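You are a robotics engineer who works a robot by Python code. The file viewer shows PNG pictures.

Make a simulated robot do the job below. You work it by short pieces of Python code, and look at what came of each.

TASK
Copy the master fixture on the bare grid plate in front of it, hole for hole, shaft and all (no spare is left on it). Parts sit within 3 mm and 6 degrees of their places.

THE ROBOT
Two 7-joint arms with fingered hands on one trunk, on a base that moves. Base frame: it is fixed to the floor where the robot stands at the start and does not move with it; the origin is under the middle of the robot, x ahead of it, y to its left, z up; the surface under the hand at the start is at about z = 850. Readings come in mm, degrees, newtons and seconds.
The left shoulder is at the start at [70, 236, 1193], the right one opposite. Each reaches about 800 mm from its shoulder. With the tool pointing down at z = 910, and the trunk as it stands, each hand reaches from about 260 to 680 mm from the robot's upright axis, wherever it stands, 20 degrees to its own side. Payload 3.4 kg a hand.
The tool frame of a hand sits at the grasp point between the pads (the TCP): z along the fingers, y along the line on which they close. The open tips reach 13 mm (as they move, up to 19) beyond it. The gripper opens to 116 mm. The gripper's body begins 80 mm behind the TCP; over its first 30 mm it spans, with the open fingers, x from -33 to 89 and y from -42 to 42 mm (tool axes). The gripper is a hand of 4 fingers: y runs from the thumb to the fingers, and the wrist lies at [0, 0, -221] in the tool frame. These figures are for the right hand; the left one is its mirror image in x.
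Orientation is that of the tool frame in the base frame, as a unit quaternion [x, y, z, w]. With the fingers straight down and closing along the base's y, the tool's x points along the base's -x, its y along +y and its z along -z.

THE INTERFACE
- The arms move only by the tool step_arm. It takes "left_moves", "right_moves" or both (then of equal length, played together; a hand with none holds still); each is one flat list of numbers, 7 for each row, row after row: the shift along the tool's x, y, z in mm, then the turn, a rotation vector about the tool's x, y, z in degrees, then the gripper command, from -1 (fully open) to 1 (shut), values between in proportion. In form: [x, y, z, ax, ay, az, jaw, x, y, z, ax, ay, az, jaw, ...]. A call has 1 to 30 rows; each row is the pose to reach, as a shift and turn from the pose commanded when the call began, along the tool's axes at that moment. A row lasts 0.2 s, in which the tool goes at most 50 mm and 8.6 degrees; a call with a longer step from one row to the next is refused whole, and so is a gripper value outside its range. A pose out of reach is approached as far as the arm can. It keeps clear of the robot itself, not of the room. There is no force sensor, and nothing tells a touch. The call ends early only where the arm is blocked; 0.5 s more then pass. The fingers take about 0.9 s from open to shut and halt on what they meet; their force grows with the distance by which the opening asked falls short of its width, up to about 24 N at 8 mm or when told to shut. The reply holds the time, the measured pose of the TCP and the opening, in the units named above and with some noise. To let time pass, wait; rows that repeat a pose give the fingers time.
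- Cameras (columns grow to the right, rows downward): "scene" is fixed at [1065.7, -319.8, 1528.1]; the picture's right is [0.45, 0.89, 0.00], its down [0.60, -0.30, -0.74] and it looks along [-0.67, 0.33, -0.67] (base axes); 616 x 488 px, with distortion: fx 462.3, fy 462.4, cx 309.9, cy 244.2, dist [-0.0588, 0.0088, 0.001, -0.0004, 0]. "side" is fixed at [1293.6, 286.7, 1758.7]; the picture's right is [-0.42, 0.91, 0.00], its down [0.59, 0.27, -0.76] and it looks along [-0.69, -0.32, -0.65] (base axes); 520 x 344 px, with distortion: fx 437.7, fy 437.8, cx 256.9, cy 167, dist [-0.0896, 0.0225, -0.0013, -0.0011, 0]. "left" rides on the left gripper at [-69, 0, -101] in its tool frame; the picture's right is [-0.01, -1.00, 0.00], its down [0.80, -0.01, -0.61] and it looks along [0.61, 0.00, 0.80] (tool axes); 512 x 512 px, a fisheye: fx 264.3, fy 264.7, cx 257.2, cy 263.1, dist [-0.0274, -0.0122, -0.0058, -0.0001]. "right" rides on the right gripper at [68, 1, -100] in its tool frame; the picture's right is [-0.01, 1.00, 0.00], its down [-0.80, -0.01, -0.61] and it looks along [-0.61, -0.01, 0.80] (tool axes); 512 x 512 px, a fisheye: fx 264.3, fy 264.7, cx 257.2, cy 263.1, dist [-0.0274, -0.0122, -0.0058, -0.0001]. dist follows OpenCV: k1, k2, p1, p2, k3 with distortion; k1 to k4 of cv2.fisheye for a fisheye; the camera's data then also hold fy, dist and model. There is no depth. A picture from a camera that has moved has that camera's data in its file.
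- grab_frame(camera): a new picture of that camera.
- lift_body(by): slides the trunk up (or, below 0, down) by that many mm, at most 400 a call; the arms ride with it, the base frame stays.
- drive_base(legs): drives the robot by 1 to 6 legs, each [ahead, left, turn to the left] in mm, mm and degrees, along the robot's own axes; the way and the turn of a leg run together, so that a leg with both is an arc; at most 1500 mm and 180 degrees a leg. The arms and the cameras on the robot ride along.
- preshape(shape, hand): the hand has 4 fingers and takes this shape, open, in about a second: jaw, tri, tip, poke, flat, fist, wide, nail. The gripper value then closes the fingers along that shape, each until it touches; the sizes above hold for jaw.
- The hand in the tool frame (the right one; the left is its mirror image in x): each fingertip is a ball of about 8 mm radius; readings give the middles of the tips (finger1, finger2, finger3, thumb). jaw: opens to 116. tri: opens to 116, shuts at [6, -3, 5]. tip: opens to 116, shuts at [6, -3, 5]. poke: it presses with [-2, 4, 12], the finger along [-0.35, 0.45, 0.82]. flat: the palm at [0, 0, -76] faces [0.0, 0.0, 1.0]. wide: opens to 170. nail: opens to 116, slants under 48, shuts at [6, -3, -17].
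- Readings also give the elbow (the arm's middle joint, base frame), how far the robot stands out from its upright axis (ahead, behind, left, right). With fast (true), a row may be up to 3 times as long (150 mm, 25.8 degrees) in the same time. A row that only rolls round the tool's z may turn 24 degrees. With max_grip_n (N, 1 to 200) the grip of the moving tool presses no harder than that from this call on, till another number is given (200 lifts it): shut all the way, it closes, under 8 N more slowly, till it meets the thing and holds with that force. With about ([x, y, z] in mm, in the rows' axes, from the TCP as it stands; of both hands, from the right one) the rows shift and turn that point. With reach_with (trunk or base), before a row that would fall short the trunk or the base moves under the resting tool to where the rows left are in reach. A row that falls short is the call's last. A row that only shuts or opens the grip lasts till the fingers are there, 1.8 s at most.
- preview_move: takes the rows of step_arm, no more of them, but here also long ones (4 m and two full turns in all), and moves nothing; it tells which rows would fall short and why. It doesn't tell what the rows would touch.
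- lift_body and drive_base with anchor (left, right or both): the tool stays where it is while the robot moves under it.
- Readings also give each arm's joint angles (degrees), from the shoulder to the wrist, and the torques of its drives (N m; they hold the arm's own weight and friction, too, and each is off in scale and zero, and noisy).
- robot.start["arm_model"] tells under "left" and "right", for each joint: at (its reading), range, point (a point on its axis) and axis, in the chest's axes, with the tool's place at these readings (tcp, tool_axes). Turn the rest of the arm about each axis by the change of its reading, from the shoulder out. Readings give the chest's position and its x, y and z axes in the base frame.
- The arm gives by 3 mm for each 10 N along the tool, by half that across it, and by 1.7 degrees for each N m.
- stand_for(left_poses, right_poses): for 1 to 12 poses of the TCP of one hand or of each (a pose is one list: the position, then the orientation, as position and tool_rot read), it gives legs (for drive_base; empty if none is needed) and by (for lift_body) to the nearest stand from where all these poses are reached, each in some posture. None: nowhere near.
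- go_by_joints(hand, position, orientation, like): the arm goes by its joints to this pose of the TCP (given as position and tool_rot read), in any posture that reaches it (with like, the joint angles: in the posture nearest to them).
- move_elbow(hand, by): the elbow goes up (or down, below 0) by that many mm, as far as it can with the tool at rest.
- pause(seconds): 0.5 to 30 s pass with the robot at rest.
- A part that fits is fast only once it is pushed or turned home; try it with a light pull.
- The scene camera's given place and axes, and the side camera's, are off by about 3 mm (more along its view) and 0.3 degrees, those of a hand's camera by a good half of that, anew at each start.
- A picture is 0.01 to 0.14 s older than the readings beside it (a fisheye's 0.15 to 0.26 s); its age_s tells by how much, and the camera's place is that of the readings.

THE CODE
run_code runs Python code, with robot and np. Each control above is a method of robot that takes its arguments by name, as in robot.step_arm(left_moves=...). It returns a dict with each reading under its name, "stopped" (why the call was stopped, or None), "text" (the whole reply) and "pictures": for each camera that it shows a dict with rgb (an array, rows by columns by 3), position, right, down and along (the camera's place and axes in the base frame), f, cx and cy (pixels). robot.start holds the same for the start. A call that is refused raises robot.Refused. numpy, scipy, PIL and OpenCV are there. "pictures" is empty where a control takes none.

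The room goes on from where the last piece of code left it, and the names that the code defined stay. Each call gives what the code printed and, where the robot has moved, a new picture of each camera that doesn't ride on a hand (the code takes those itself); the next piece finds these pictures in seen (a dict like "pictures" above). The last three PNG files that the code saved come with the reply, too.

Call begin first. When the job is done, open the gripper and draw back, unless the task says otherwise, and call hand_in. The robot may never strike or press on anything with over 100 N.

Request:
begin()

```text
The code runs in /workdir/runs/start0.
time: 0.0
left_position: [436.6, 57.5, 1152.5]
left_tool_rot: [0.0, 1.0, 0.0, -0.001]
left_opening: 115.9
left_shape: jaw
left_fingertips: [[-18.7, 65.7, 4.9], [19.0, 65.8, 5.3], [19.3, -66.1, 5.1], [-18.9, -65.2, 5.4]]
left_joint angles: [101.8, 22.8, -71.7, 91.8, -77.6, 112.1, -16.8]
left_joint torques: [15.88, 0.41, 3.84, -0.66, 0.1, 0.14, 0.04]
left_elbow: [324.2, 317.9, 1259.4]
right_position: [347.8, -219.3, 1080.8]
right_tool_rot: [-0.001, 1.0, 0.001, 0.0]
right_opening: 115.7
right_shape: jaw
right_fingertips: [[19.5, 66.7, 5.2], [-18.7, 66.3, 5.2], [-18.2, -65.8, 4.7], [18.5, -65.9, 4.8]]
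right_joint angles: [-20.2, 125.3, 37.8, 130.2, 123.5, -78.5, -35.6]
right_joint torques: [9.78, 2.97, 5.21, -2.1, 0.13, 0.05, -0.07]
right_elbow: [149.5, -448.2, 1347.2]
trunk travel left (down, up): [-700.0, 240.0]
robot x, y, heading: [4.1, 5.3, -0.1]
stands out: [531.0, 263.0, 386.0, 524.0]
chest position: [3.0, -0.7, 1193.3]
chest axes: [[1.0, 0.0, -0.0025], [0.0, 1.0, 0.0007], [0.0025, -0.0007, 1.0]]
at 0 s; pictures: scene, side
```

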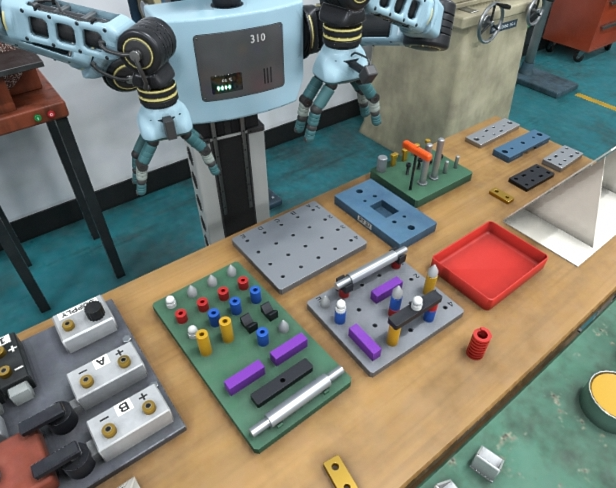

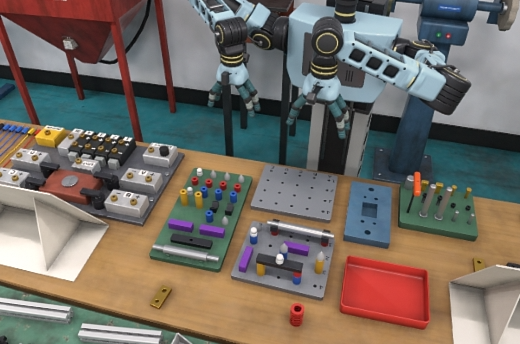

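```python
from PIL import Image
import cv2, json
print(robot.start.keys())
print(robot.start['arm_model'])
P=robot.start['pictures']
for k in P: print(k,{a:b for a,b in P[k].items() if a!='rgb'})
def crop(p,box,s,name):
    im=Image.fromarray(p['rgb']).crop(box); im=im.resize((int(im.width*s),int(im.height*s)),Image.BICUBIC); im.save(name)
crop(P['scene'],(140,180,500,460),3.5,'a.png')
l=robot.grab_frame(camera='left'); r=robot.grab_frame(camera='right')
print(l['text'])
crop(l['pictures']['left'],(0,0,512,512),2,'b.png')
crop(r['pictures']['right'],(0,0,512,512),2,'c.png')
```

```text
dict_keys(['stopped', 'text', 'time', 'left_position', 'left_tool_rot', 'left_opening', 'left_shape', 'left_fingertips', 'left_joint angles', 'left_joint torques', 'left_elbow', 'right_position', 'right_tool_rot', 'right_opening', 'right_shape', 'right_fingertips', 'right_joint angles', 'right_joint torques', 'right_elbow', 'trunk travel left (down, up)', 'robot x, y, heading', 'stands out', 'chest position', 'chest axes', 'pictures', 'arm_model'])
{'left': {'at': [101.81, 22.77, -71.72, 91.8, -77.59, 112.07, -16.79], 'range': [[-66.0, 170.0], [-23.0, 147.0], [-147.0, 147.0], [2.0, 144.0], [-164.0, 164.0], [-115.0, 115.0], [-172.0, 172.0]], 'point': [[67.1, 170.0, 0.1], [67.1, 236.9, 0.1], [141.1, 268.7, 15.7], [322.2, 317.7, 63.2], [374.2, 241.9, 105.7], [429.1, 58.8, 183.6], [429.4, 58.8, 128.6]], 'axis': [[0.0, -1.0, 0.0007], [-0.207, 0.0007, 0.9783], [-0.9021, -0.3872, -0.1906], [0.3153, -0.2899, -0.9036], [-0.2662, 0.8869, -0.3774], [0.9574, 0.2889, 0.0036], [-0.004, 0.0007, 1.0]], 'slides': [False, False, False, False, False, False, False], 'tcp': [430.0, 58.7, -37.8], 'tool_axes': [[-1.0, 0.0001, -0.004], [0.0001, 1.0, -0.0007], [0.004, -0.0007, -1.0]]}, 'right': {'at': [-20.19, 125.28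, 37.8, 130.15, 123.45, -78.46, -35.6], 'range': [[-66.0, 170.0], [-23.0, 147.0], [-147.0, 147.0], [2.0, 144.0], [-164.0, 164.0], [-115.0, 115.0], [-172.0, 172.0]], 'point': [[67.1, -168.4, 0.4], [67.1, -235.3, 0.4], [83.3, -302.2, 45.0], [147.4, -448.3, 154.7], [224.1, -382.2, 151.0], [341.9, -217.8, 110.1], [342.1, -217.8, 55.1]], 'axis': [[0.0, -1.0, 0.0007], [-0.9394, 0.0002, 0.3429], [0.198, -0.816, 0.5431], [-0.3546, 0.4569, 0.8158], [0.5708, 0.7968, -0.1981], [0.8134, -0.5817, 0.0036], [0.0041, -0.0005, -1.0]], 'slides': [False, False, False, False, False, False, False], 'tcp': [342.8, -217.9, -111.3], 'tool_axes': [[-1.0, -0.0004, -0.0041], [-0.0004, 1.0, -0.0005], [0.0041, -0.0005, -1.0]]}}
scene {'position': array([1065.7, -319.8, 1528.1]), 'right': array([0.4479, 0.8941, 0.    ]), 'down': array([ 0.5964, -0.2988, -0.745 ]), 'along': array([-0.6661,  0.3337, -0.6671]), 'f': 462.3, 'cx': 309.9, 'cy': 244.2, 'fy': 462.4, 'dist': array([-0.0588,  0.0088,  0.001 , -0.0004,  0.    ]), 'model': 'radial', 'age_s': 0.037}
right {'position': array([ 280. , -217.9, 1180.3]), 'right': array([9.6e-03, 1.0e+00, 7.0e-04]), 'down': array([ 0.7966, -0.008 ,  0.6044]), 'along': array([ 0.6044, -0.0052, -0.7967]), 'f': 264.3, 'cx': 257.2, 'cy': 263.1, 'fy': 264.7, 'dist': array([-0.0274, -0.0122, -0.0058, -0.0001]), 'model': 'fisheye', 'age_s': 0.246}
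left {'position': array([ 504.1,   57.1, 1253.5]), 'right': array([ 0.0098, -1.    , -0.0021]), 'down': array([-0.7946, -0.0091,  0.6071]), 'along': array([-0.6071, -0.0043, -0.7946]), 'f': 264.3, 'cx': 257.2, 'cy': 263.1, 'fy': 264.7, 'dist': array([-0.0274, -0.0122, -0.0058, -0.0001]), 'model': 'fisheye', 'age_s': 0.18}
side {'position': array([1293.6,  286.7, 1758.7]), 'right': array([-0.4182,  0.9084,  0.    ]), 'down': array([ 0.5886,  0.271 , -0.7617]), 'along': array([-0.6919, -0.3185, -0.648 ]), 'f': 437.7, 'cx': 256.9, 'cy': 167.0, 'fy': 437.8, 'dist': array([-0.0896,  0.0225, -0.0013, -0.0011,  0.    ]), 'model': 'radial', 'age_s': 0.037}
taken
at 0 s; pictures: a.png, b.png, c.png
```

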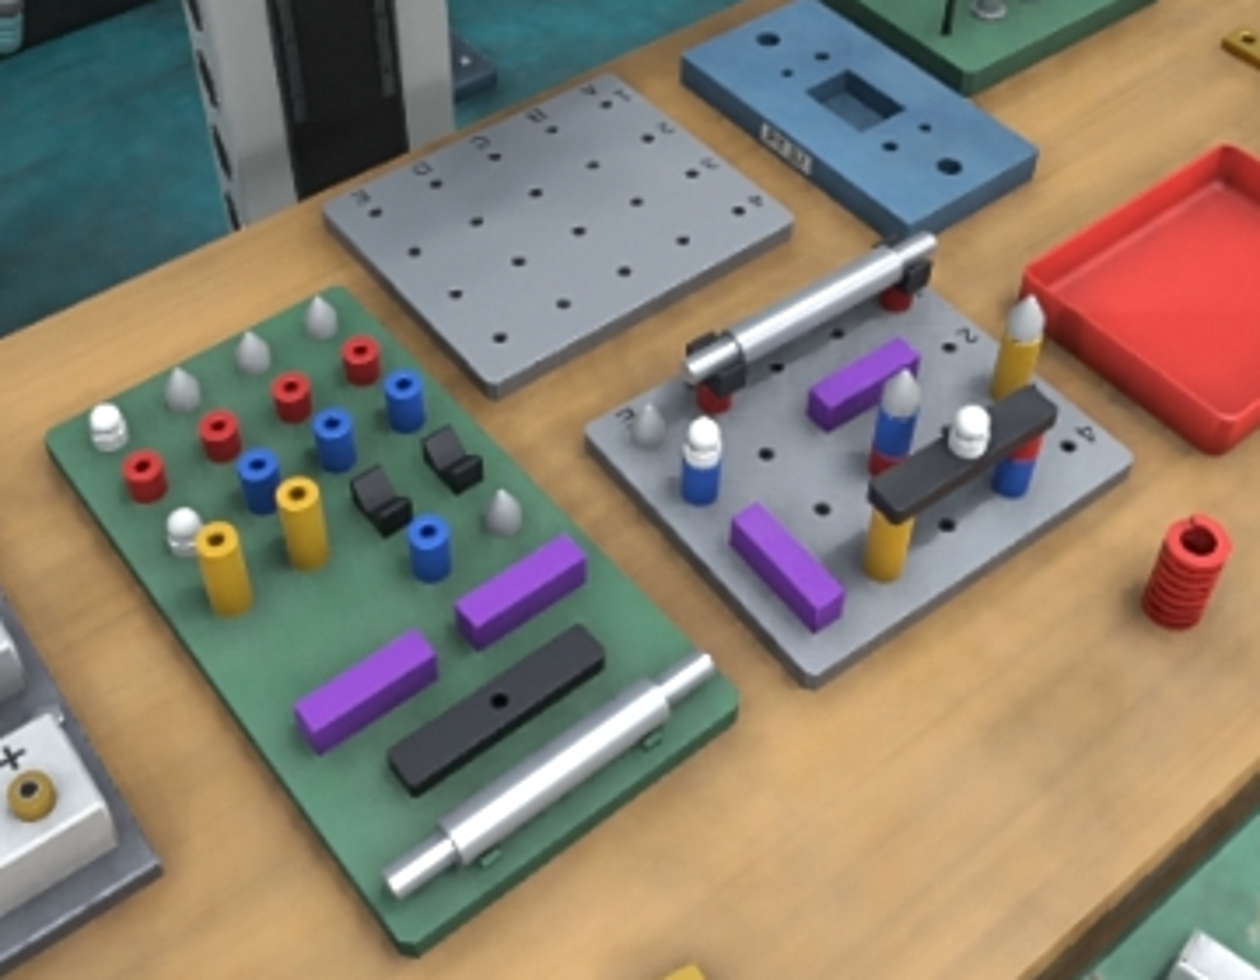

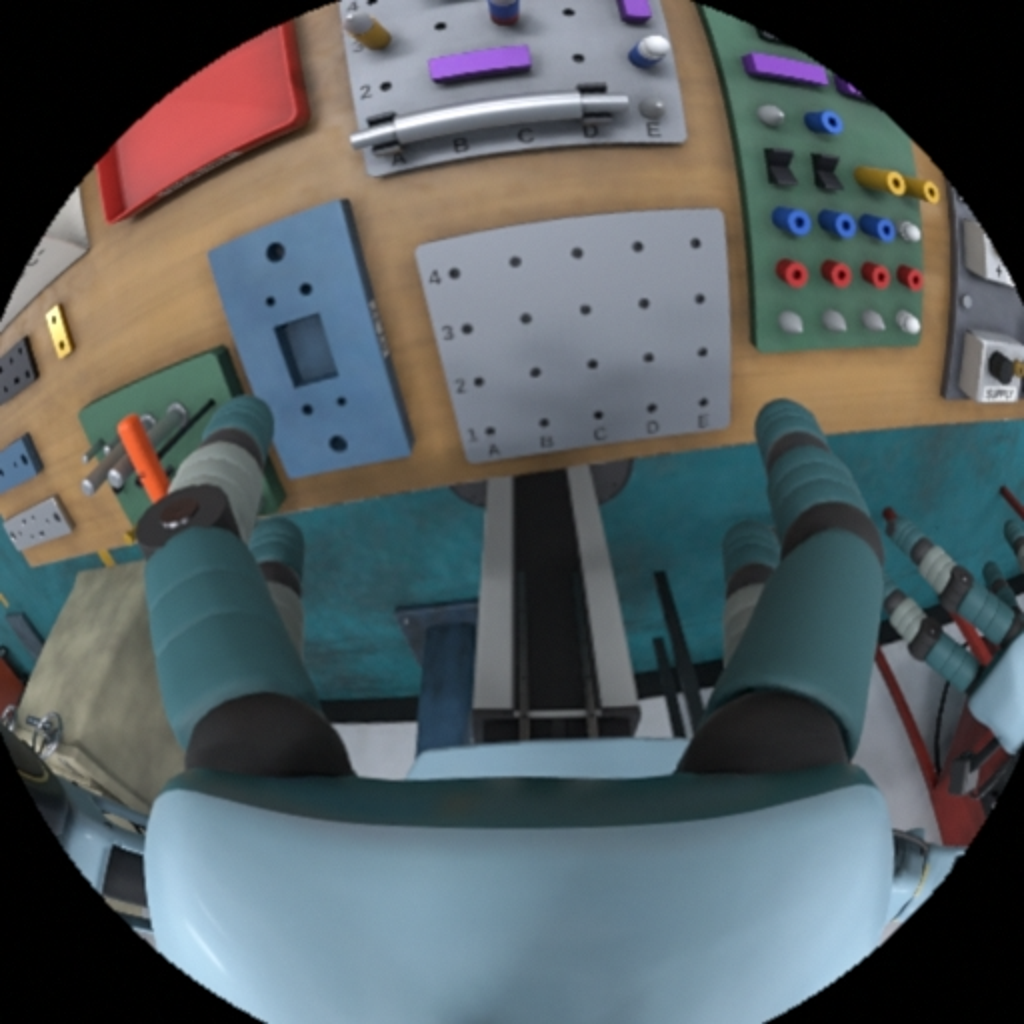

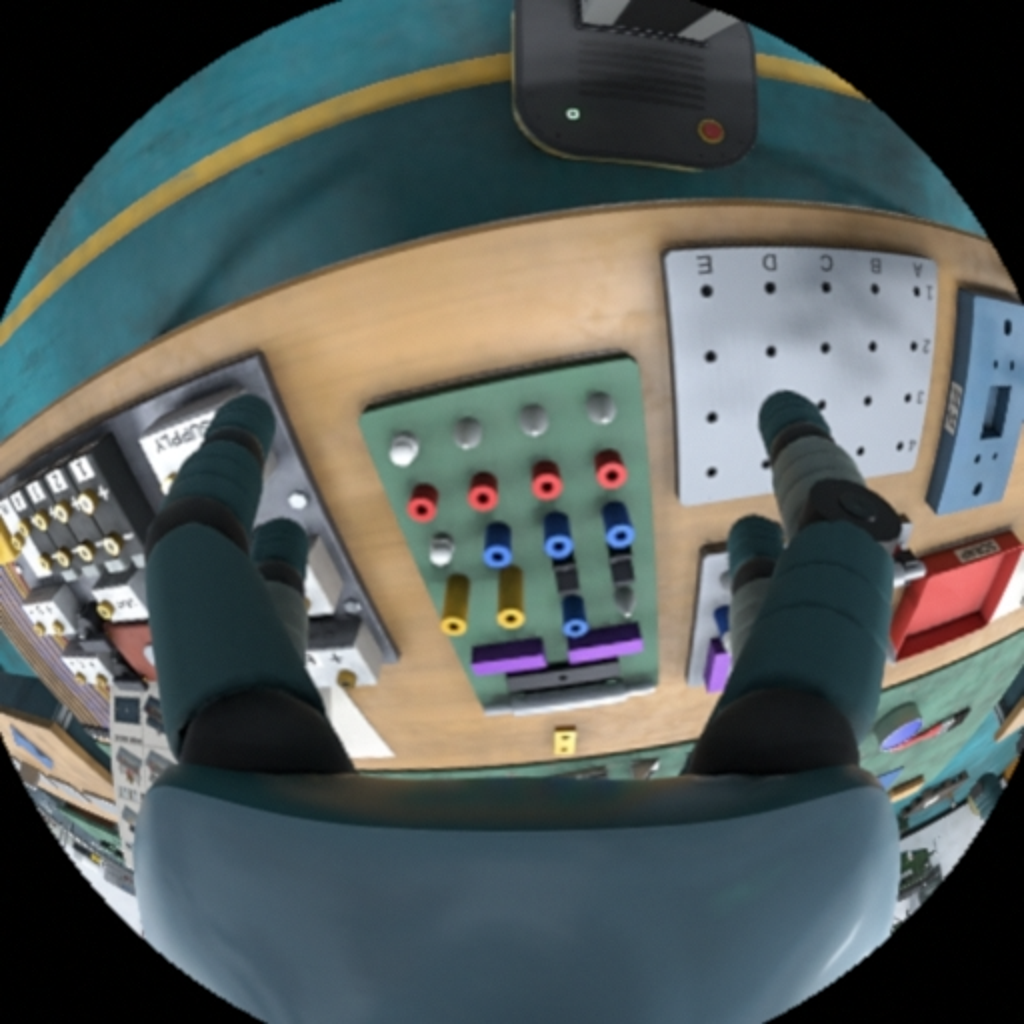

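```python
import time
from scipy.spatial.transform import Rotation as Rot
from scipy.optimize import least_squares
from PIL import ImageDraw
np.set_printoptions(precision=2,suppress=True,linewidth=160)
def camR(p):
    R=np.array([p['right'],p['down'],p['along']],float)
    u,s,vt=np.linalg.svd(R); return u@vt
def proj(p,X):
    X=np.atleast_2d(np.array(X,float)); c=(X-p['position'])@camR(p).T
    d=p['dist']
    if p['model']=='fisheye':
        r=np.hypot(c[:,0],c[:,1]); th=np.arctan2(r,c[:,2])
        td=th*(1+d[0]*th**2+d[1]*th**4+d[2]*th**6+d[3]*th**8)
        s=td/np.maximum(r,1e-9); x=c[:,0]*s; y=c[:,1]*s
    else:
        a=c[:,0]/c[:,2]; b=c[:,1]/c[:,2]; r2=a*a+b*b; k=1+d[0]*r2+d[1]*r2**2+d[4]*r2**3
        x=a*k+2*d[2]*a*b+d[3]*(r2+2*a*a); y=b*k+d[2]*(r2+2*b*b)+2*d[3]*a*b
    return np.c_[p['f']*x+p['cx'],p['fy']*y+p['cy']]
def ray(p,uv):
    uv=np.atleast_2d(np.array(uv,float)); x=(uv[:,0]-p['cx'])/p['f']; y=(uv[:,1]-p['cy'])/p['fy']; d=p['dist']
    if p['model']=='fisheye':
        td=np.hypot(x,y); th=td.copy()
        for i in range(20): th=td/(1+d[0]*th**2+d[1]*th**4+d[2]*th**6+d[3]*th**8)
        s=np.sin(th)/np.maximum(td,1e-9); c=np.c_[x*s,y*s,np.cos(th)]
    else:
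        a=x.copy(); b=y.copy()
        for i in range(20):
            r2=a*a+b*b; k=1+d[0]*r2+d[1]*r2**2+d[4]*r2**3
            a,b=(x-2*d[2]*a*b-d[3]*(r2+2*a*a))/k,(y-d[2]*(r2+2*b*b)-2*d[3]*a*b)/k
        c=np.c_[a,b,np.ones_like(a)]; c/=np.linalg.norm(c,axis=1)[:,None]
    return c@camR(p)
def onz(p,uv,z):
    r=ray(p,uv); t=(z-p['position'][2])/r[:,2]; return p['position']+r*t[:,None]
def tri(obs):
    A=np.zeros((3,3)); b=np.zeros(3)
    for p,uv in obs:
        r=ray(p,uv)[0]; M=np.eye(3)-np.outer(r,r); A+=M; b+=M@p['position']
    X=np.linalg.solve(A,b); return X,[np.round(proj(p,X)[0]-uv,1) for p,uv in obs]
L0=l['pictures']['left']; R0=r['pictures']['right']; S0=P['scene']; D0=P['side']
sc=lambda u,v:(140+(u+.5)/3.5-.5,180+(v+.5)/3.5-.5)
h=lambda u,v:((u+.5)/2-.5,(v+.5)/2-.5)
for n,a,b,c in [('A1',(606,103),(490,431),(917,291)),('E1',(376,212),(703,402),(707,291)),('E4',(500,338),(696,243),(711,472)),('A4',(739,210),(454,273),(901,446))]:
    print(n,tri([(S0,sc(*a)),(L0,h(*b)),(R0,h(*c))]))
```

```text
A1 (array([304.75,  73.35, 869.37]), [array([1.7, 0.6]), array([1.8, 1.8]), array([-0.2,  0.1])])
E1 (array([ 337.34, -102.01,  867.5 ]), [array([2. , 0.6]), array([1.4, 1.7]), array([-1.1, -0.3])])
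E4 (array([469.27, -77.81, 867.02]), [array([1.9, 0.4]), array([1.5, 1.7]), array([-0.5, -0. ])])
A4 (array([436.24,  98.34, 869.36]), [array([1.7, 0.1]), array([1.8, 1.6]), array([-0.3,  0.2])])
at 0 s; pictures: none, as the robot has not moved
```

```python
ST=dict(robot.start)
CMD={}
JAW={'left':-1.0,'right':-1.0}
def meas(hand,s=None):
    s=s or ST
    return np.array(s[hand+'_position'],float),Rot.from_quat(s[hand+'_tool_rot'])
for hd in('left','right'): CMD[hd]=meas(hd)
DOWN=Rot.from_quat([0,1,0,0])
def yawR(a,tilt=0,roll=0):
    # tool down, turned by a about base z; tilt about tool y; roll about tool x
    return Rot.from_euler('z',a,degrees=True)*DOWN*Rot.from_euler('y',tilt,degrees=True)*Rot.from_euler('x',roll,degrees=True)
def upd(s):
    global ST
    if 'left_position' in s: ST=s
    if s.get('stopped'): print('STOPPED:',s['stopped'])
    return s
def rows_for(hand,wps,step=40,astep=7.5):
    p0,R0_=CMD[hand]; rows=[]; pp,RR,jj=p0,R0_,JAW[hand]
    for w in wps:
        p=pp if w[0] is None else np.array(w[0],float); R=RR if w[1] is None else w[1]; j=jj if w[2] is None else w[2]
        st=w[3] if len(w)>3 else step
        dr=(RR.inv()*R).as_rotvec()
        n=int(max(1,np.ceil(np.linalg.norm(p-pp)/st-1e-6),np.ceil(np.degrees(np.linalg.norm(dr))/astep-1e-6)))
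        for i in range(1,n+1):
            t=i/n; rows.append((pp+(p-pp)*t,RR*Rot.from_rotvec(dr*t),j))
        pp,RR,jj=p,R,j
    return rows
def flat(hand,rows):
    p0,R0_=CMD[hand]; out=[]
    for p,R,j in rows: out+=list(R0_.inv().apply(p-p0))+list(np.degrees((R0_.inv()*R).as_rotvec()))+[float(j)]
    return [float(round(v,4)) for v in out]
def path(hand,wps,step=40,astep=7.5,verbose=False,**kw):
    rows=rows_for(hand,wps,step,astep)
    while rows:
        ch,rows=rows[:30],rows[30:]
        s=upd(robot.step_arm(**{hand+'_moves':flat(hand,ch)},**kw))
        CMD[hand]=(ch[-1][0],ch[-1][1]); JAW[hand]=ch[-1][2]
        if verbose or s.get('stopped'): print(s['text'])
        if s.get('stopped'):
            CMD[hand]=meas(hand); return s
    return s
def go(hand,p=None,R=None,j=None,**kw): return path(hand,[(p,R,j)],**kw)
def prev(hand,wps,**kw):
    rows=rows_for(hand,wps,step=kw.get('step',60),astep=kw.get('astep',15))
    return robot.preview_move(**{hand+'_moves':flat(hand,rows[:30])})['text']
def show(hand):
    p,R=meas(hand); c,Rc=CMD[hand]
    print(hand,'pos',p,'err',p-c,'rot err',np.degrees((R*Rc.inv()).as_rotvec()),'open',ST[hand+'_opening'],'q',ST[hand+'_joint angles'])
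PICS=[]
def snap(cam,tag=''):
    s=robot.grab_frame(camera=cam); p=s['pictures'][cam]; p['cam']=cam; p['tag']=tag
    if cam in CMD: p['cmd']=CMD[cam]; p['meas']=meas(cam)
    p['id']=len(PICS); PICS.append(p); return p
print(prev('left',[([560,40,1020],DOWN,None)]))
s=go('left',[560,40,1020],DOWN,verbose=True); show('left')
print(s['pictures'].keys())
p=snap('left','master1'); crop(p,(0,0,512,400),2.5,'a.png')
```

```text
every row is in reach
left fingertips at the last pose, as now bent (base frame): [[577.0, 106.0, 1017.0], [539.0, 106.0, 1016.0], [539.0, -26.0, 1016.0], [577.0, -26.0, 1017.0]]
time: 2.2
left_position: [557.7, 39.9, 1019.8]
left_tool_rot: [0.0, 1.0, 0.001, -0.001]
left_opening: 115.9
left_shape: jaw
left_fingertips: [[-18.7, 65.7, 4.9], [19.0, 65.8, 5.3], [19.3, -66.1, 5.1], [-18.9, -65.2, 5.4]]
left_joint angles: [94.6, 10.4, -88.0, 61.4, -87.4, 94.7, -38.9]
left_joint torques: [19.85, 0.55, 3.65, 0.18, 0.18, 0.15, 0.04]
left_elbow: [342.7, 261.1, 1216.0]
right_position: [347.4, -219.5, 1080.7]
right_tool_rot: [-0.001, 1.0, 0.001, -0.001]
right_opening: 115.7
right_shape: jaw
right_fingertips: [[19.5, 66.7, 5.2], [-18.7, 66.3, 5.2], [-18.2, -65.8, 4.7], [18.5, -65.9, 4.8]]
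right_joint angles: [-20.2, 125.2, 37.7, 130.4, 123.3, -78.3, -35.5]
right_joint torques: [10.4, 2.71, 5.29, -2.04, 0.11, 0.07, -0.06]
right_elbow: [150.8, -450.5, 1346.8]
left joints allow a turn about the tool's z of: [130.0, -210.0]
trunk travel left (down, up): [-700.0, 240.0]
robot x, y, heading: [4.1, 5.3, -0.1]
stands out: [654.0, 263.0, 322.0, 525.0]
chest position: [3.3, -0.8, 1193.5]
chest axes: [[1.0, 0.0, -0.0027], [0.0, 1.0, 0.0009], [0.0027, -0.0009, 1.0]]
left pos [ 557.7   39.9 1019.8] err [-2.3 -0.1 -0.2] rot err [0.11 0.11 0.  ] open 115.9 q [94.6, 10.4, -88.0, 61.4, -87.4, 94.7, -38.9]
dict_keys([])
at 2 s; pictures: scene, side, a.png
```

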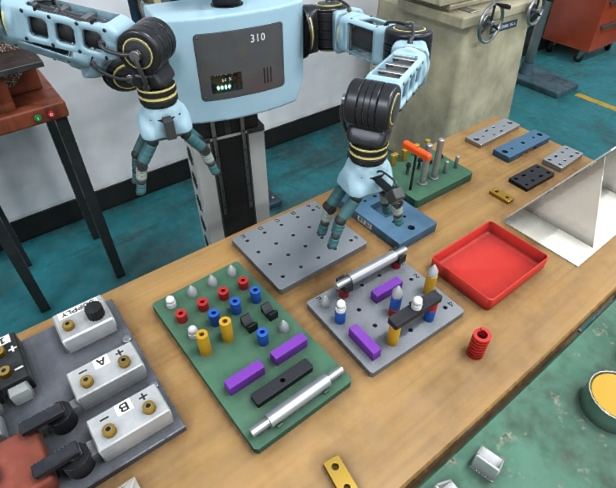

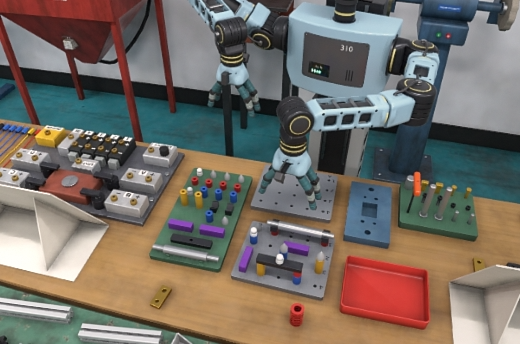

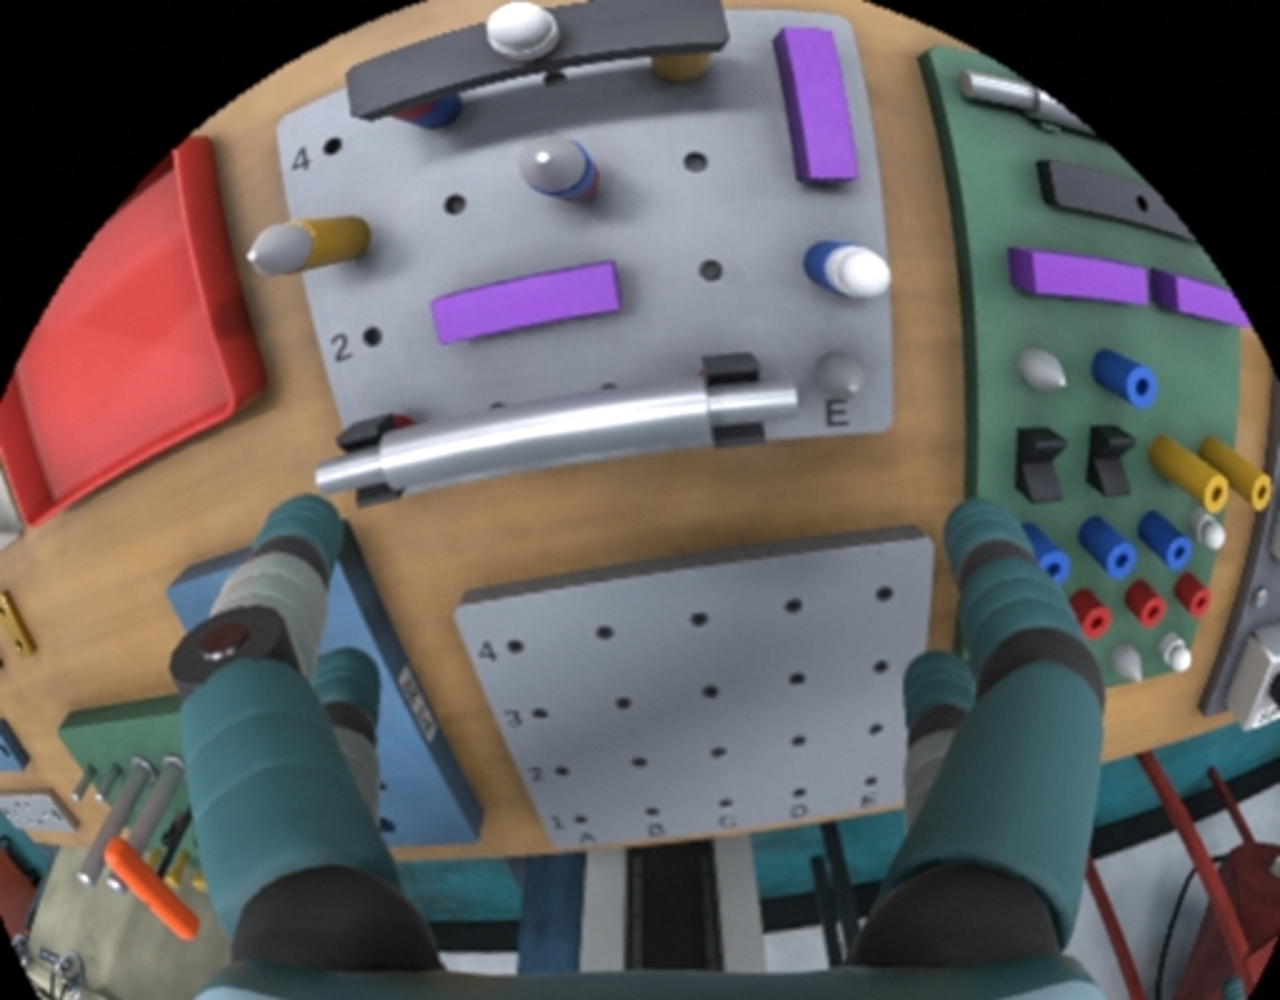

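```python
print(prev('left',[([690,60,1000],yawR(0),None)]))
s=go('left',[690,60,1000],yawR(0)); show('left')
p=snap('left','master2'); crop(p,(60,40,460,340),3.2,'a.png')
```

```text
left hand would fall short: row 2, 3 (row 2: the arm is stretched; short by 27.0 mm and 0.0 degrees; no clear posture reaches the last pose from here; it does with the base 200.0 mm ahead and 0.0 to the left; it does with the tool turned by [0.0, -30.0, 0.0] degrees about the base axes; with reach_with the robot looks for a place from which the rows are in reach)
left fingertips at the last pose, as now bent (base frame): [[707.0, 126.0, 997.0], [669.0, 126.0, 997.0], [669.0, -6.0, 997.0], [707.0, -6.0, 997.0]]
left pos [ 620.5   50.  1014.3] err [-69.5 -10.   14.3] rot err [0.   0.11 0.  ] open 115.9 q [94.2, -11.5, -89.3, 13.6, -88.9, 93.8, -64.8]
at 3 s; pictures: scene, side, a.png
```

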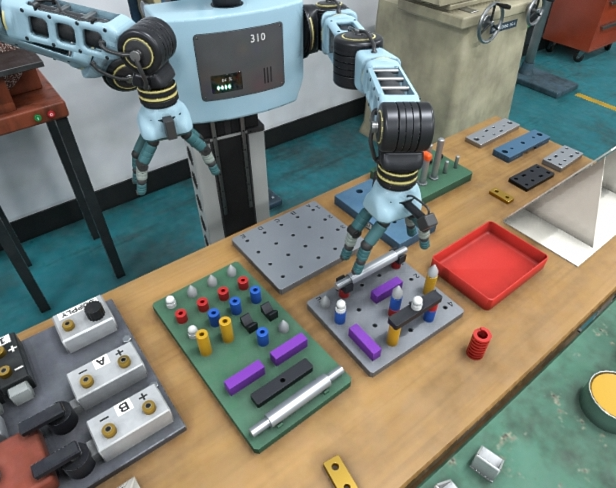

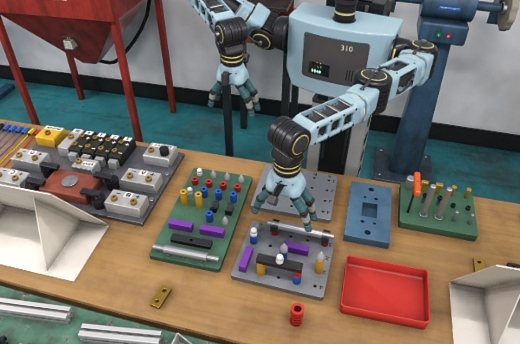

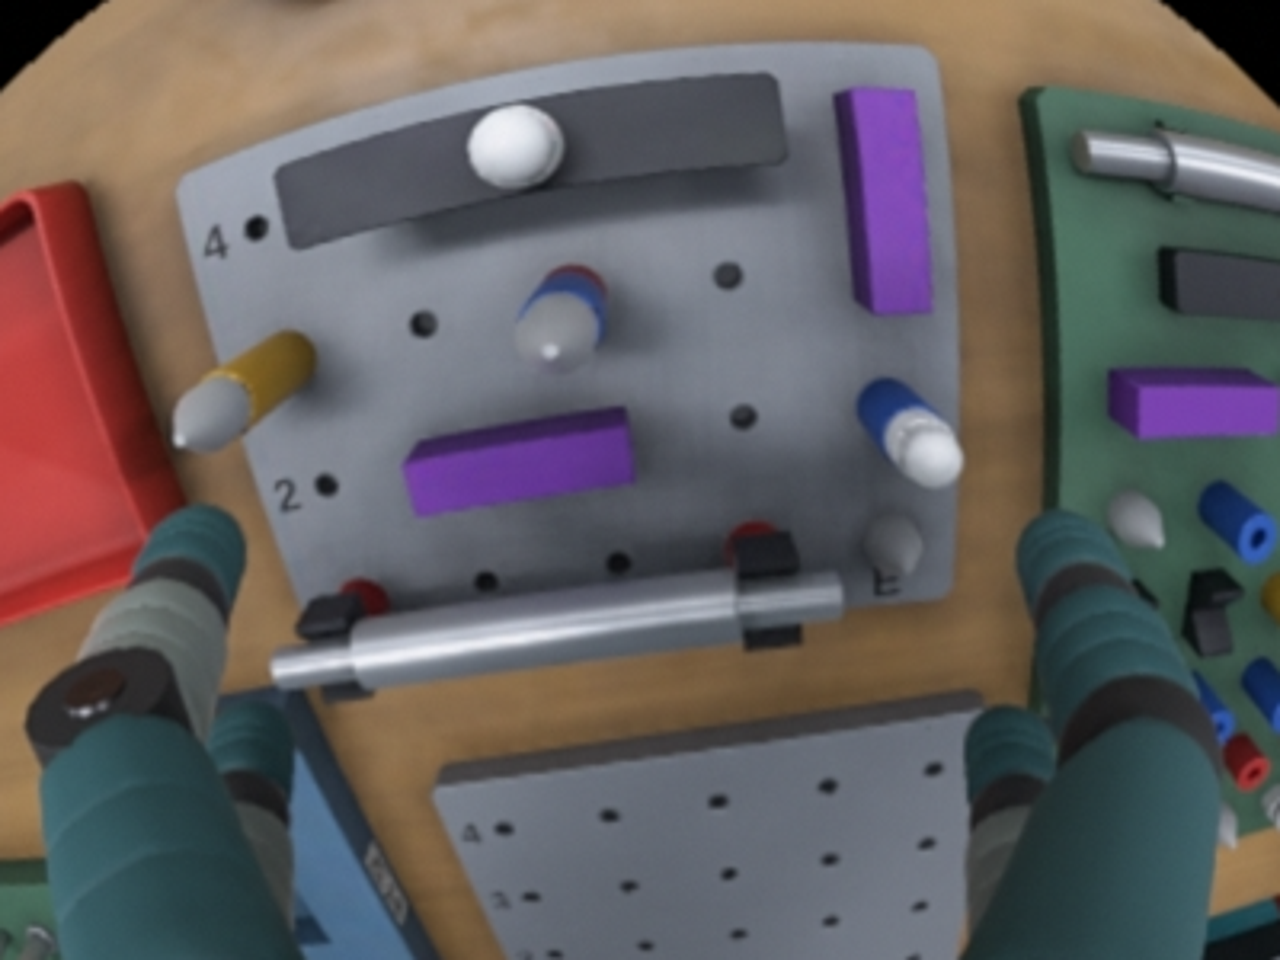

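```python
print(s['text'][:900]); print([k for k in s.keys()])
CMD['left']=meas('left')
p0=CMD['left'][0]
s=go('left',p0+[-40,0,20],None); show('left')
```

```text
time: 3.5
left_position: [620.5, 50.0, 1014.3]
left_tool_rot: [0.0, 1.0, 0.0, -0.001]
left_opening: 115.9
left_shape: jaw
left_fingertips: [[-18.7, 65.7, 4.9], [19.0, 65.8, 5.3], [19.3, -66.1, 5.1], [-18.9, -65.2, 5.4]]
left_joint angles: [94.2, -11.5, -89.3, 13.6, -88.9, 93.8, -64.8]
left_joint torques: [20.33, -0.48, 0.79, 0.69, 0.1, 0.02, 0.04]
left_elbow: [333.0, 154.7, 1214.1]
left hand out of reach, approached as far as the arm can: row 2 (row 2: the arm is stretched; short by 4.0 mm and 0.0 degrees)
right_position: [347.7, -219.0, 1080.8]
right_tool_rot: [-0.001, 1.0, 0.001, -0.001]
right_opening: 115.7
right_shape: jaw
right_fingertips: [[19.5, 66.7, 5.2], [-18.7, 66.3, 5.2], [-18.2, -65.8, 4.7], [18.5, -65.9, 4.8]]
right_joint angles: [-20.2, 125.2, 37.7, 130.3, 123.4, -78.3, -35.5]
right_joint torques: [10.3, 2.55, 4.88, -2.17, 0.05, 0.0, -0.1]
right_elbow: [150.3, -451.1, 1346
['stopped', 'text', 'time', 'left_position', 'left_tool_rot', 'left_opening', 'left_shape', 'left_fingertips', 'left_joint angles', 'left_joint torques', 'left_elbow', 'left hand out of reach, approached as far as the arm can', 'right_position', 'right_tool_rot', 'right_opening', 'right_shape', 'right_fingertips', 'right_joint angles', 'right_joint torques', 'right_elbow', "left joints allow a turn about the tool's z of", 'trunk travel left (down, up)', 'robot x, y, heading', 'stands out', 'chest position', 'chest axes', 'pictures']
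left pos [ 579.3   50.6 1033.8] err [-1.2  0.6 -0.5] rot err [ 0.11 -0.11 -0.  ] open 115.9 q [95.8, 7.8, -87.8, 52.6, -87.5, 95.8, -44.9]
at 4 s; pictures: scene, side
```

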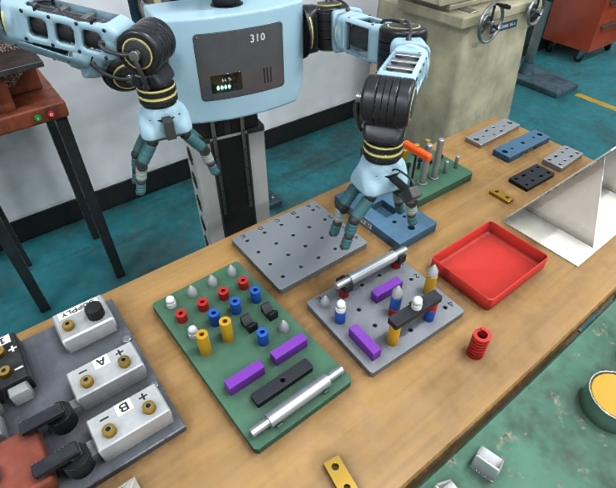

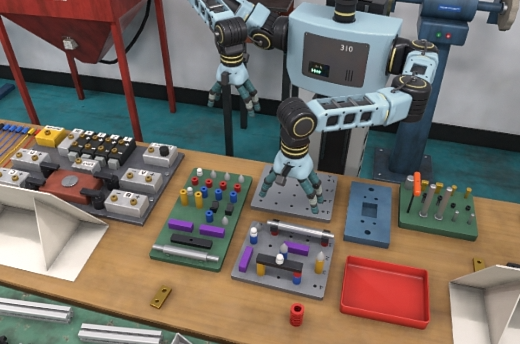

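```python
def path(hand,wps,step=40,astep=7.5,verbose=False,**kw):
    rows=rows_for(hand,wps,step,astep)
    while rows:
        ch,rows=rows[:30],rows[30:]
        s=upd(robot.step_arm(**{hand+'_moves':flat(hand,ch)},**kw))
        CMD[hand]=(ch[-1][0],ch[-1][1]); JAW[hand]=ch[-1][2]
        odd=[k for k in s if k not in KNOWN]
        for k in odd: print('!!',k,s[k])
        if verbose or s.get('stopped'): print(s['text'])
        if s.get('stopped') or any('out of reach' in k for k in odd):
            CMD[hand]=meas(hand); raise RuntimeError('move cut short')
    return s
KNOWN=set(s.keys())|{"right joints allow a turn about the tool's z of"}
KNOWN={k for k in KNOWN if 'out of reach' not in k}
go('left',[500,150,1100]); go('left',[400,330,1130]); show('left')
print(prev('right',[([440,10,1010],yawR(10),None)]))
go('right',[440,10,1010],yawR(10)); show('right')
p=snap('right','master3'); crop(p,(0,0,512,420),2.5,'a.png')
```

```text
left pos [ 398.8  329.8 1126.5] err [-1.2 -0.2 -3.5] rot err [ 0.   -0.11  0.  ] open 115.9 q [104.0, 73.7, -77.2, 111.6, -76.0, 112.5, -48.9]
right hand would fall short: row 4, 5 (row 4: joint 1, 2 at its end (1 is at the shoulder); short by 48.0 mm and 2.0 degrees; another posture of the arm reaches the last pose; with reach_with the robot looks for a place from which the rows are in reach)
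right fingertips at the last pose, as now bent (base frame): [[409.0, 72.0, 1004.0], [447.0, 79.0, 1004.0], [470.0, -51.0, 1004.0], [432.0, -58.0, 1004.0]]
!! right hand out of reach, approached as far as the arm can row 5 (row 5: joint 1, 2 at its end (1 is at the shoulder); short by 25.0 mm and 1.0 degrees)
Traceback (most recent call last):
  File "code6", line 18, in <module>
    go('right',[440,10,1010],yawR(10)); show('right')
    ~~^^^^^^^^^^^^^^^^^^^^^^^^^^^^^^^^
  File "code3", line 43, in go
    def go(hand,p=None,R=None,j=None,**kw): return path(hand,[(p,R,j)],**kw)
                                                   ~~~~^^^^^^^^^^^^^^^^^^^^^
  File "code6", line 12, in path
    CMD[hand]=meas(hand); raise RuntimeError('move cut short')
                          ^^^^^^^^^^^^^^^^^^^^^^^^^^^^^^^^^^^^
RuntimeError: move cut short
at 11 s; pictures: scene, side
```

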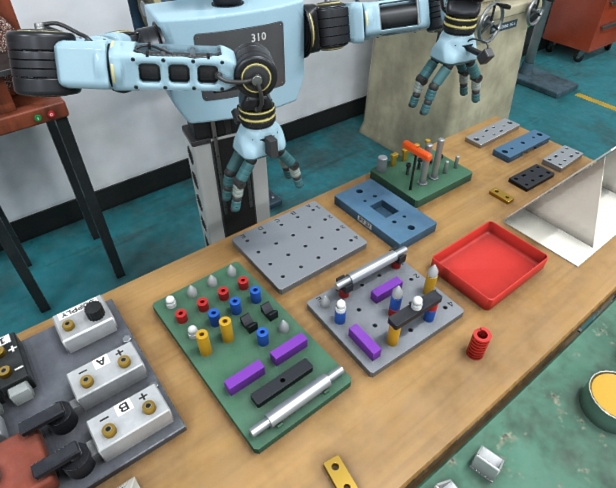

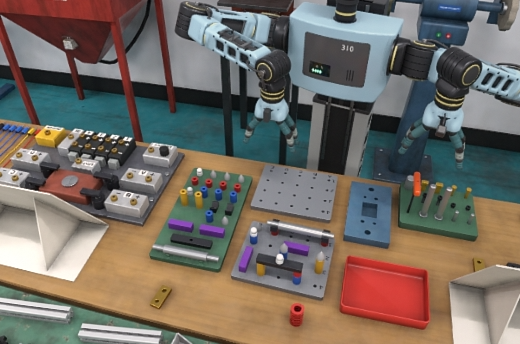

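```python
show('right')
AM=robot.start['arm_model']
def fk(hand,q,chest=None):
    m=AM[hand]; R=np.eye(3); t=np.zeros(3); pts=[]
    for i in range(7):
        a=np.array(m['axis'][i]); a/=np.linalg.norm(a); pt=np.array(m['point'][i])
        pts.append(R@pt+t)
        Ri=Rot.from_rotvec(a*np.radians(q[i]-m['at'][i])).as_matrix()
        t=R@(pt-Ri@pt)+t; R=R@Ri
    c=np.array(ST['chest position']) if chest is None else np.array(chest)
    return R@np.array(m['tcp'])+t+c, Rot.from_matrix(R@np.array(m['tool_axes']).T), np.array(pts)+c
print(fk('right',ST['right_joint angles'])[:1],fk('left',ST['left_joint angles'])[:1])
def ik(hand,p,R,q0,chest=None,w=0.02):
    rg=np.array(AM[hand]['range']); mid=rg.mean(1); hf=(rg[:,1]-rg[:,0])/2
    def f(q):
        a,b,_=fk(hand,q,chest)
        return np.r_[a-p,5*np.degrees((b*R.inv()).as_rotvec()),w*50*((q-mid)/hf)**3]
    r=least_squares(f,np.clip(q0,rg[:,0]+1,rg[:,1]-1),bounds=(rg[:,0],rg[:,1]))
    return r.x,np.linalg.norm(r.fun[:6])
rng=np.random.default_rng(0)
for tgt,yw in [([440,10,1010],10),([450,-220,900],10),([450,-220,900],100),([600,-180,900],100),([350,50,900],100)]:
    out=[]
    for k in range(12):
        rg=np.array(AM['right']['range']); q,e=ik('right',np.array(tgt),yawR(yw),rng.uniform(rg[:,0],rg[:,1]))
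        if e<1 and not any(np.abs(q-o).max()<10 for o in out): out.append(q)
    print(tgt,yw)
    for o in out: print('  ',o,fk('right',o)[2][3])
```

```text
right pos [ 403.4  -78.6 1036.3] err [0. 0. 0.] rot err [0. 0. 0.] open 115.7 q [-66.4, 146.3, 76.7, 112.0, 108.2, -83.0, -21.2]
(array([ 400.02,  -79.13, 1039.46]),) (array([ 394.72,  328.66, 1129.53]),)
[440, 10, 1010] 10
   [ 111.77   12.11 -108.53   90.83  -68.21   76.91  152.67] [ 325.85 -266.59 1289.79]
   [101.92  14.33 -97.42  90.83 101.65 -85.49 -24.72] [ 335.85 -275.96 1249.52]
[450, -220, 900] 10
   [-59.5  139.58  37.69 107.38 -73.88  55.02 131.07] [ 269.43 -399.72 1288.88]
   [ 80.27  54.91 -91.81 107.39  81.81 -82.44 -46.9 ] [ 246.99 -443.17 1165.44]
   [ 82.34  54.84 -94.28 107.39 -97.3   81.35 133.25] [ 248.02 -443.   1170.66]
   [-60.7  138.44  39.42 107.38 104.77 -56.31 -48.5 ] [ 268.57 -403.56 1283.73]
[450, -220, 900] 100
   [ 83.63  54.78 -95.81 107.39 -96.75  80.67  43.33] [ 248.64 -442.84 1173.91]
   [-59.96 139.12  38.36 107.38 -74.42  55.53  41.24] [ 269.09 -401.27 1286.86]
[600, -180, 900] 100
   [ 56.55 -21.07  28.07  54.65 144.38 103.25 -18.87] [ 300.24 -150.19 1074.5 ]
   [105.66 -23.   147.    54.32  43.82  62.54 -21.71] [ 323.74 -143.29 1243.28]
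   [ 84.86  22.69 -96.25  54.66 -89.02  80.64  22.12] [ 331.07 -315.08 1170.28]
   [  81.96   22.85  -90.24   54.66   85.98  -83.07 -157.94] [ 329.68 -315.65 1160.05]
[350, 50, 900] 100
   [  90.44    8.03 -103.53  102.18  -92.33   76.7    84.34] [ 343.81 -246.45 1192.36]
   [  87.06    8.75 -100.58  102.17   84.89  -79.82  -95.87] [ 343.06 -249.6  1177.62]
at 11 s; pictures: none, as the robot has not moved
```

```python
go('right',[400,-220,1120],yawR(10)); show('right')
q,e=ik('right',np.array([450,-200,1100]),yawR(10),[82,55,-94,107,-97,81,133]); print(q,e)
try:
    s=upd(robot.go_by_joints(hand='right',position=[450,-200,1100],orientation=[float(v) for v in yawR(10).as_quat()],like=[float(v) for v in q]))
    print(s['text'])
    CMD['right']=(np.array([450,-200,1100.]),yawR(10)); show('right')
except robot.Refused as e: print('refused',e)
```

```text
right pos [ 400.5 -221.4 1117.1] err [ 0.5 -1.4 -2.9] rot err [ 0.09  0.24 -0.24] open 115.7 q [-45.3, 123.2, 66.2, 114.9, 117.3, -93.8, -45.8]
[ 121.13   49.15 -105.65  103.55  -68.55   93.63  132.28] 0.0021784417534726056
time: 17.7
left_position: [398.5, 329.4, 1126.7]
left_tool_rot: [0.0, 1.0, 0.0, 0.001]
left_opening: 115.9
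left_shape: jaw
left_fingertips: [[-18.7, 65.7, 4.9], [19.0, 65.8, 5.3], [19.3, -66.1, 5.1], [-18.9, -65.2, 5.4]]
left_joint angles: [106.3, 73.8, -79.3, 111.6, -75.4, 112.4, -48.8]
left_joint torques: [10.5, -2.19, 3.71, -0.84, 0.15, 0.1, 0.03]
left_elbow: [168.8, 489.3, 1225.2]
right_position: [450.4, -199.1, 1099.8]
right_tool_rot: [-0.089, 0.996, 0.001, 0.0]
right_opening: 115.8
right_shape: jaw
right_fingertips: [[19.5, 66.7, 5.2], [-18.7, 66.3, 5.2], [-18.2, -65.8, 4.7], [18.5, -65.9, 4.8]]
right_joint angles: [119.4, 49.8, -102.6, 104.3, -69.5, 95.1, 133.2]
right_joint torques: [14.54, -2.65, 6.99, -1.19, 0.13, 0.05, -0.04]
right_elbow: [245.3, -426.1, 1283.8]
trunk travel left (down, up): [-700.0, 240.0]
robot x, y, heading: [4.1, 5.3, -0.1]
stands out: [500.0, 263.0, 558.0, 496.0]
chest position: [2.6, -0.1, 1192.1]
chest axes: [[1.0, 0.0, -0.0024], [0.0, 1.0, -0.0004], [0.0024, 0.0004, 1.0]]
right pos [ 450.4 -199.1 1099.8] err [ 0.4  0.9 -0.2] rot err [0.11 0.01 0.21] open 115.8 q [119.4, 49.8, -102.6, 104.3, -69.5, 95.1, 133.2]
at 18 s; pictures: scene, side
```

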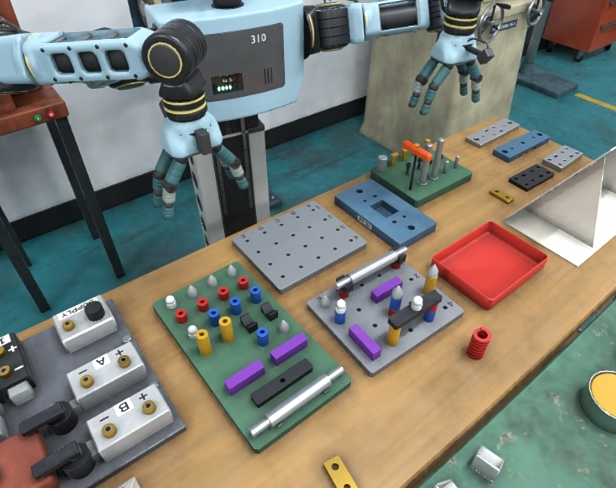

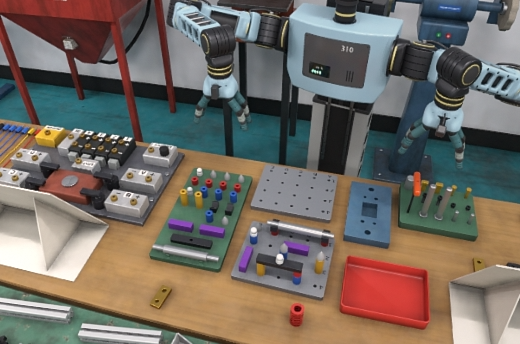

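```python
go('right',[480,20,1030],yawR(10)); show('right')
p=snap('right','master3'); crop(p,(56,60,456,400),3,'a.png')
go('right',[450,15,950],yawR(10)); show('right')
p=snap('right','master4'); crop(p,(56,100,456,420),3,'b.png')
```

```text
right pos [ 480.2   19.7 1031.7] err [ 0.2 -0.3  1.7] rot err [-0.23 -0.02  0.1 ] open 115.8 q [108.3, 8.3, -102.7, 78.0, -70.3, 84.4, 146.6]
right pos [450.2  17.5 950. ] err [0.2 2.5 0. ] rot err [ 0.01 -0.11  0.1 ] open 115.8 q [102.8, 10.7, -108.1, 88.4, -76.8, 74.8, 153.9]
at 21 s; pictures: scene, side, a.png, b.png
```

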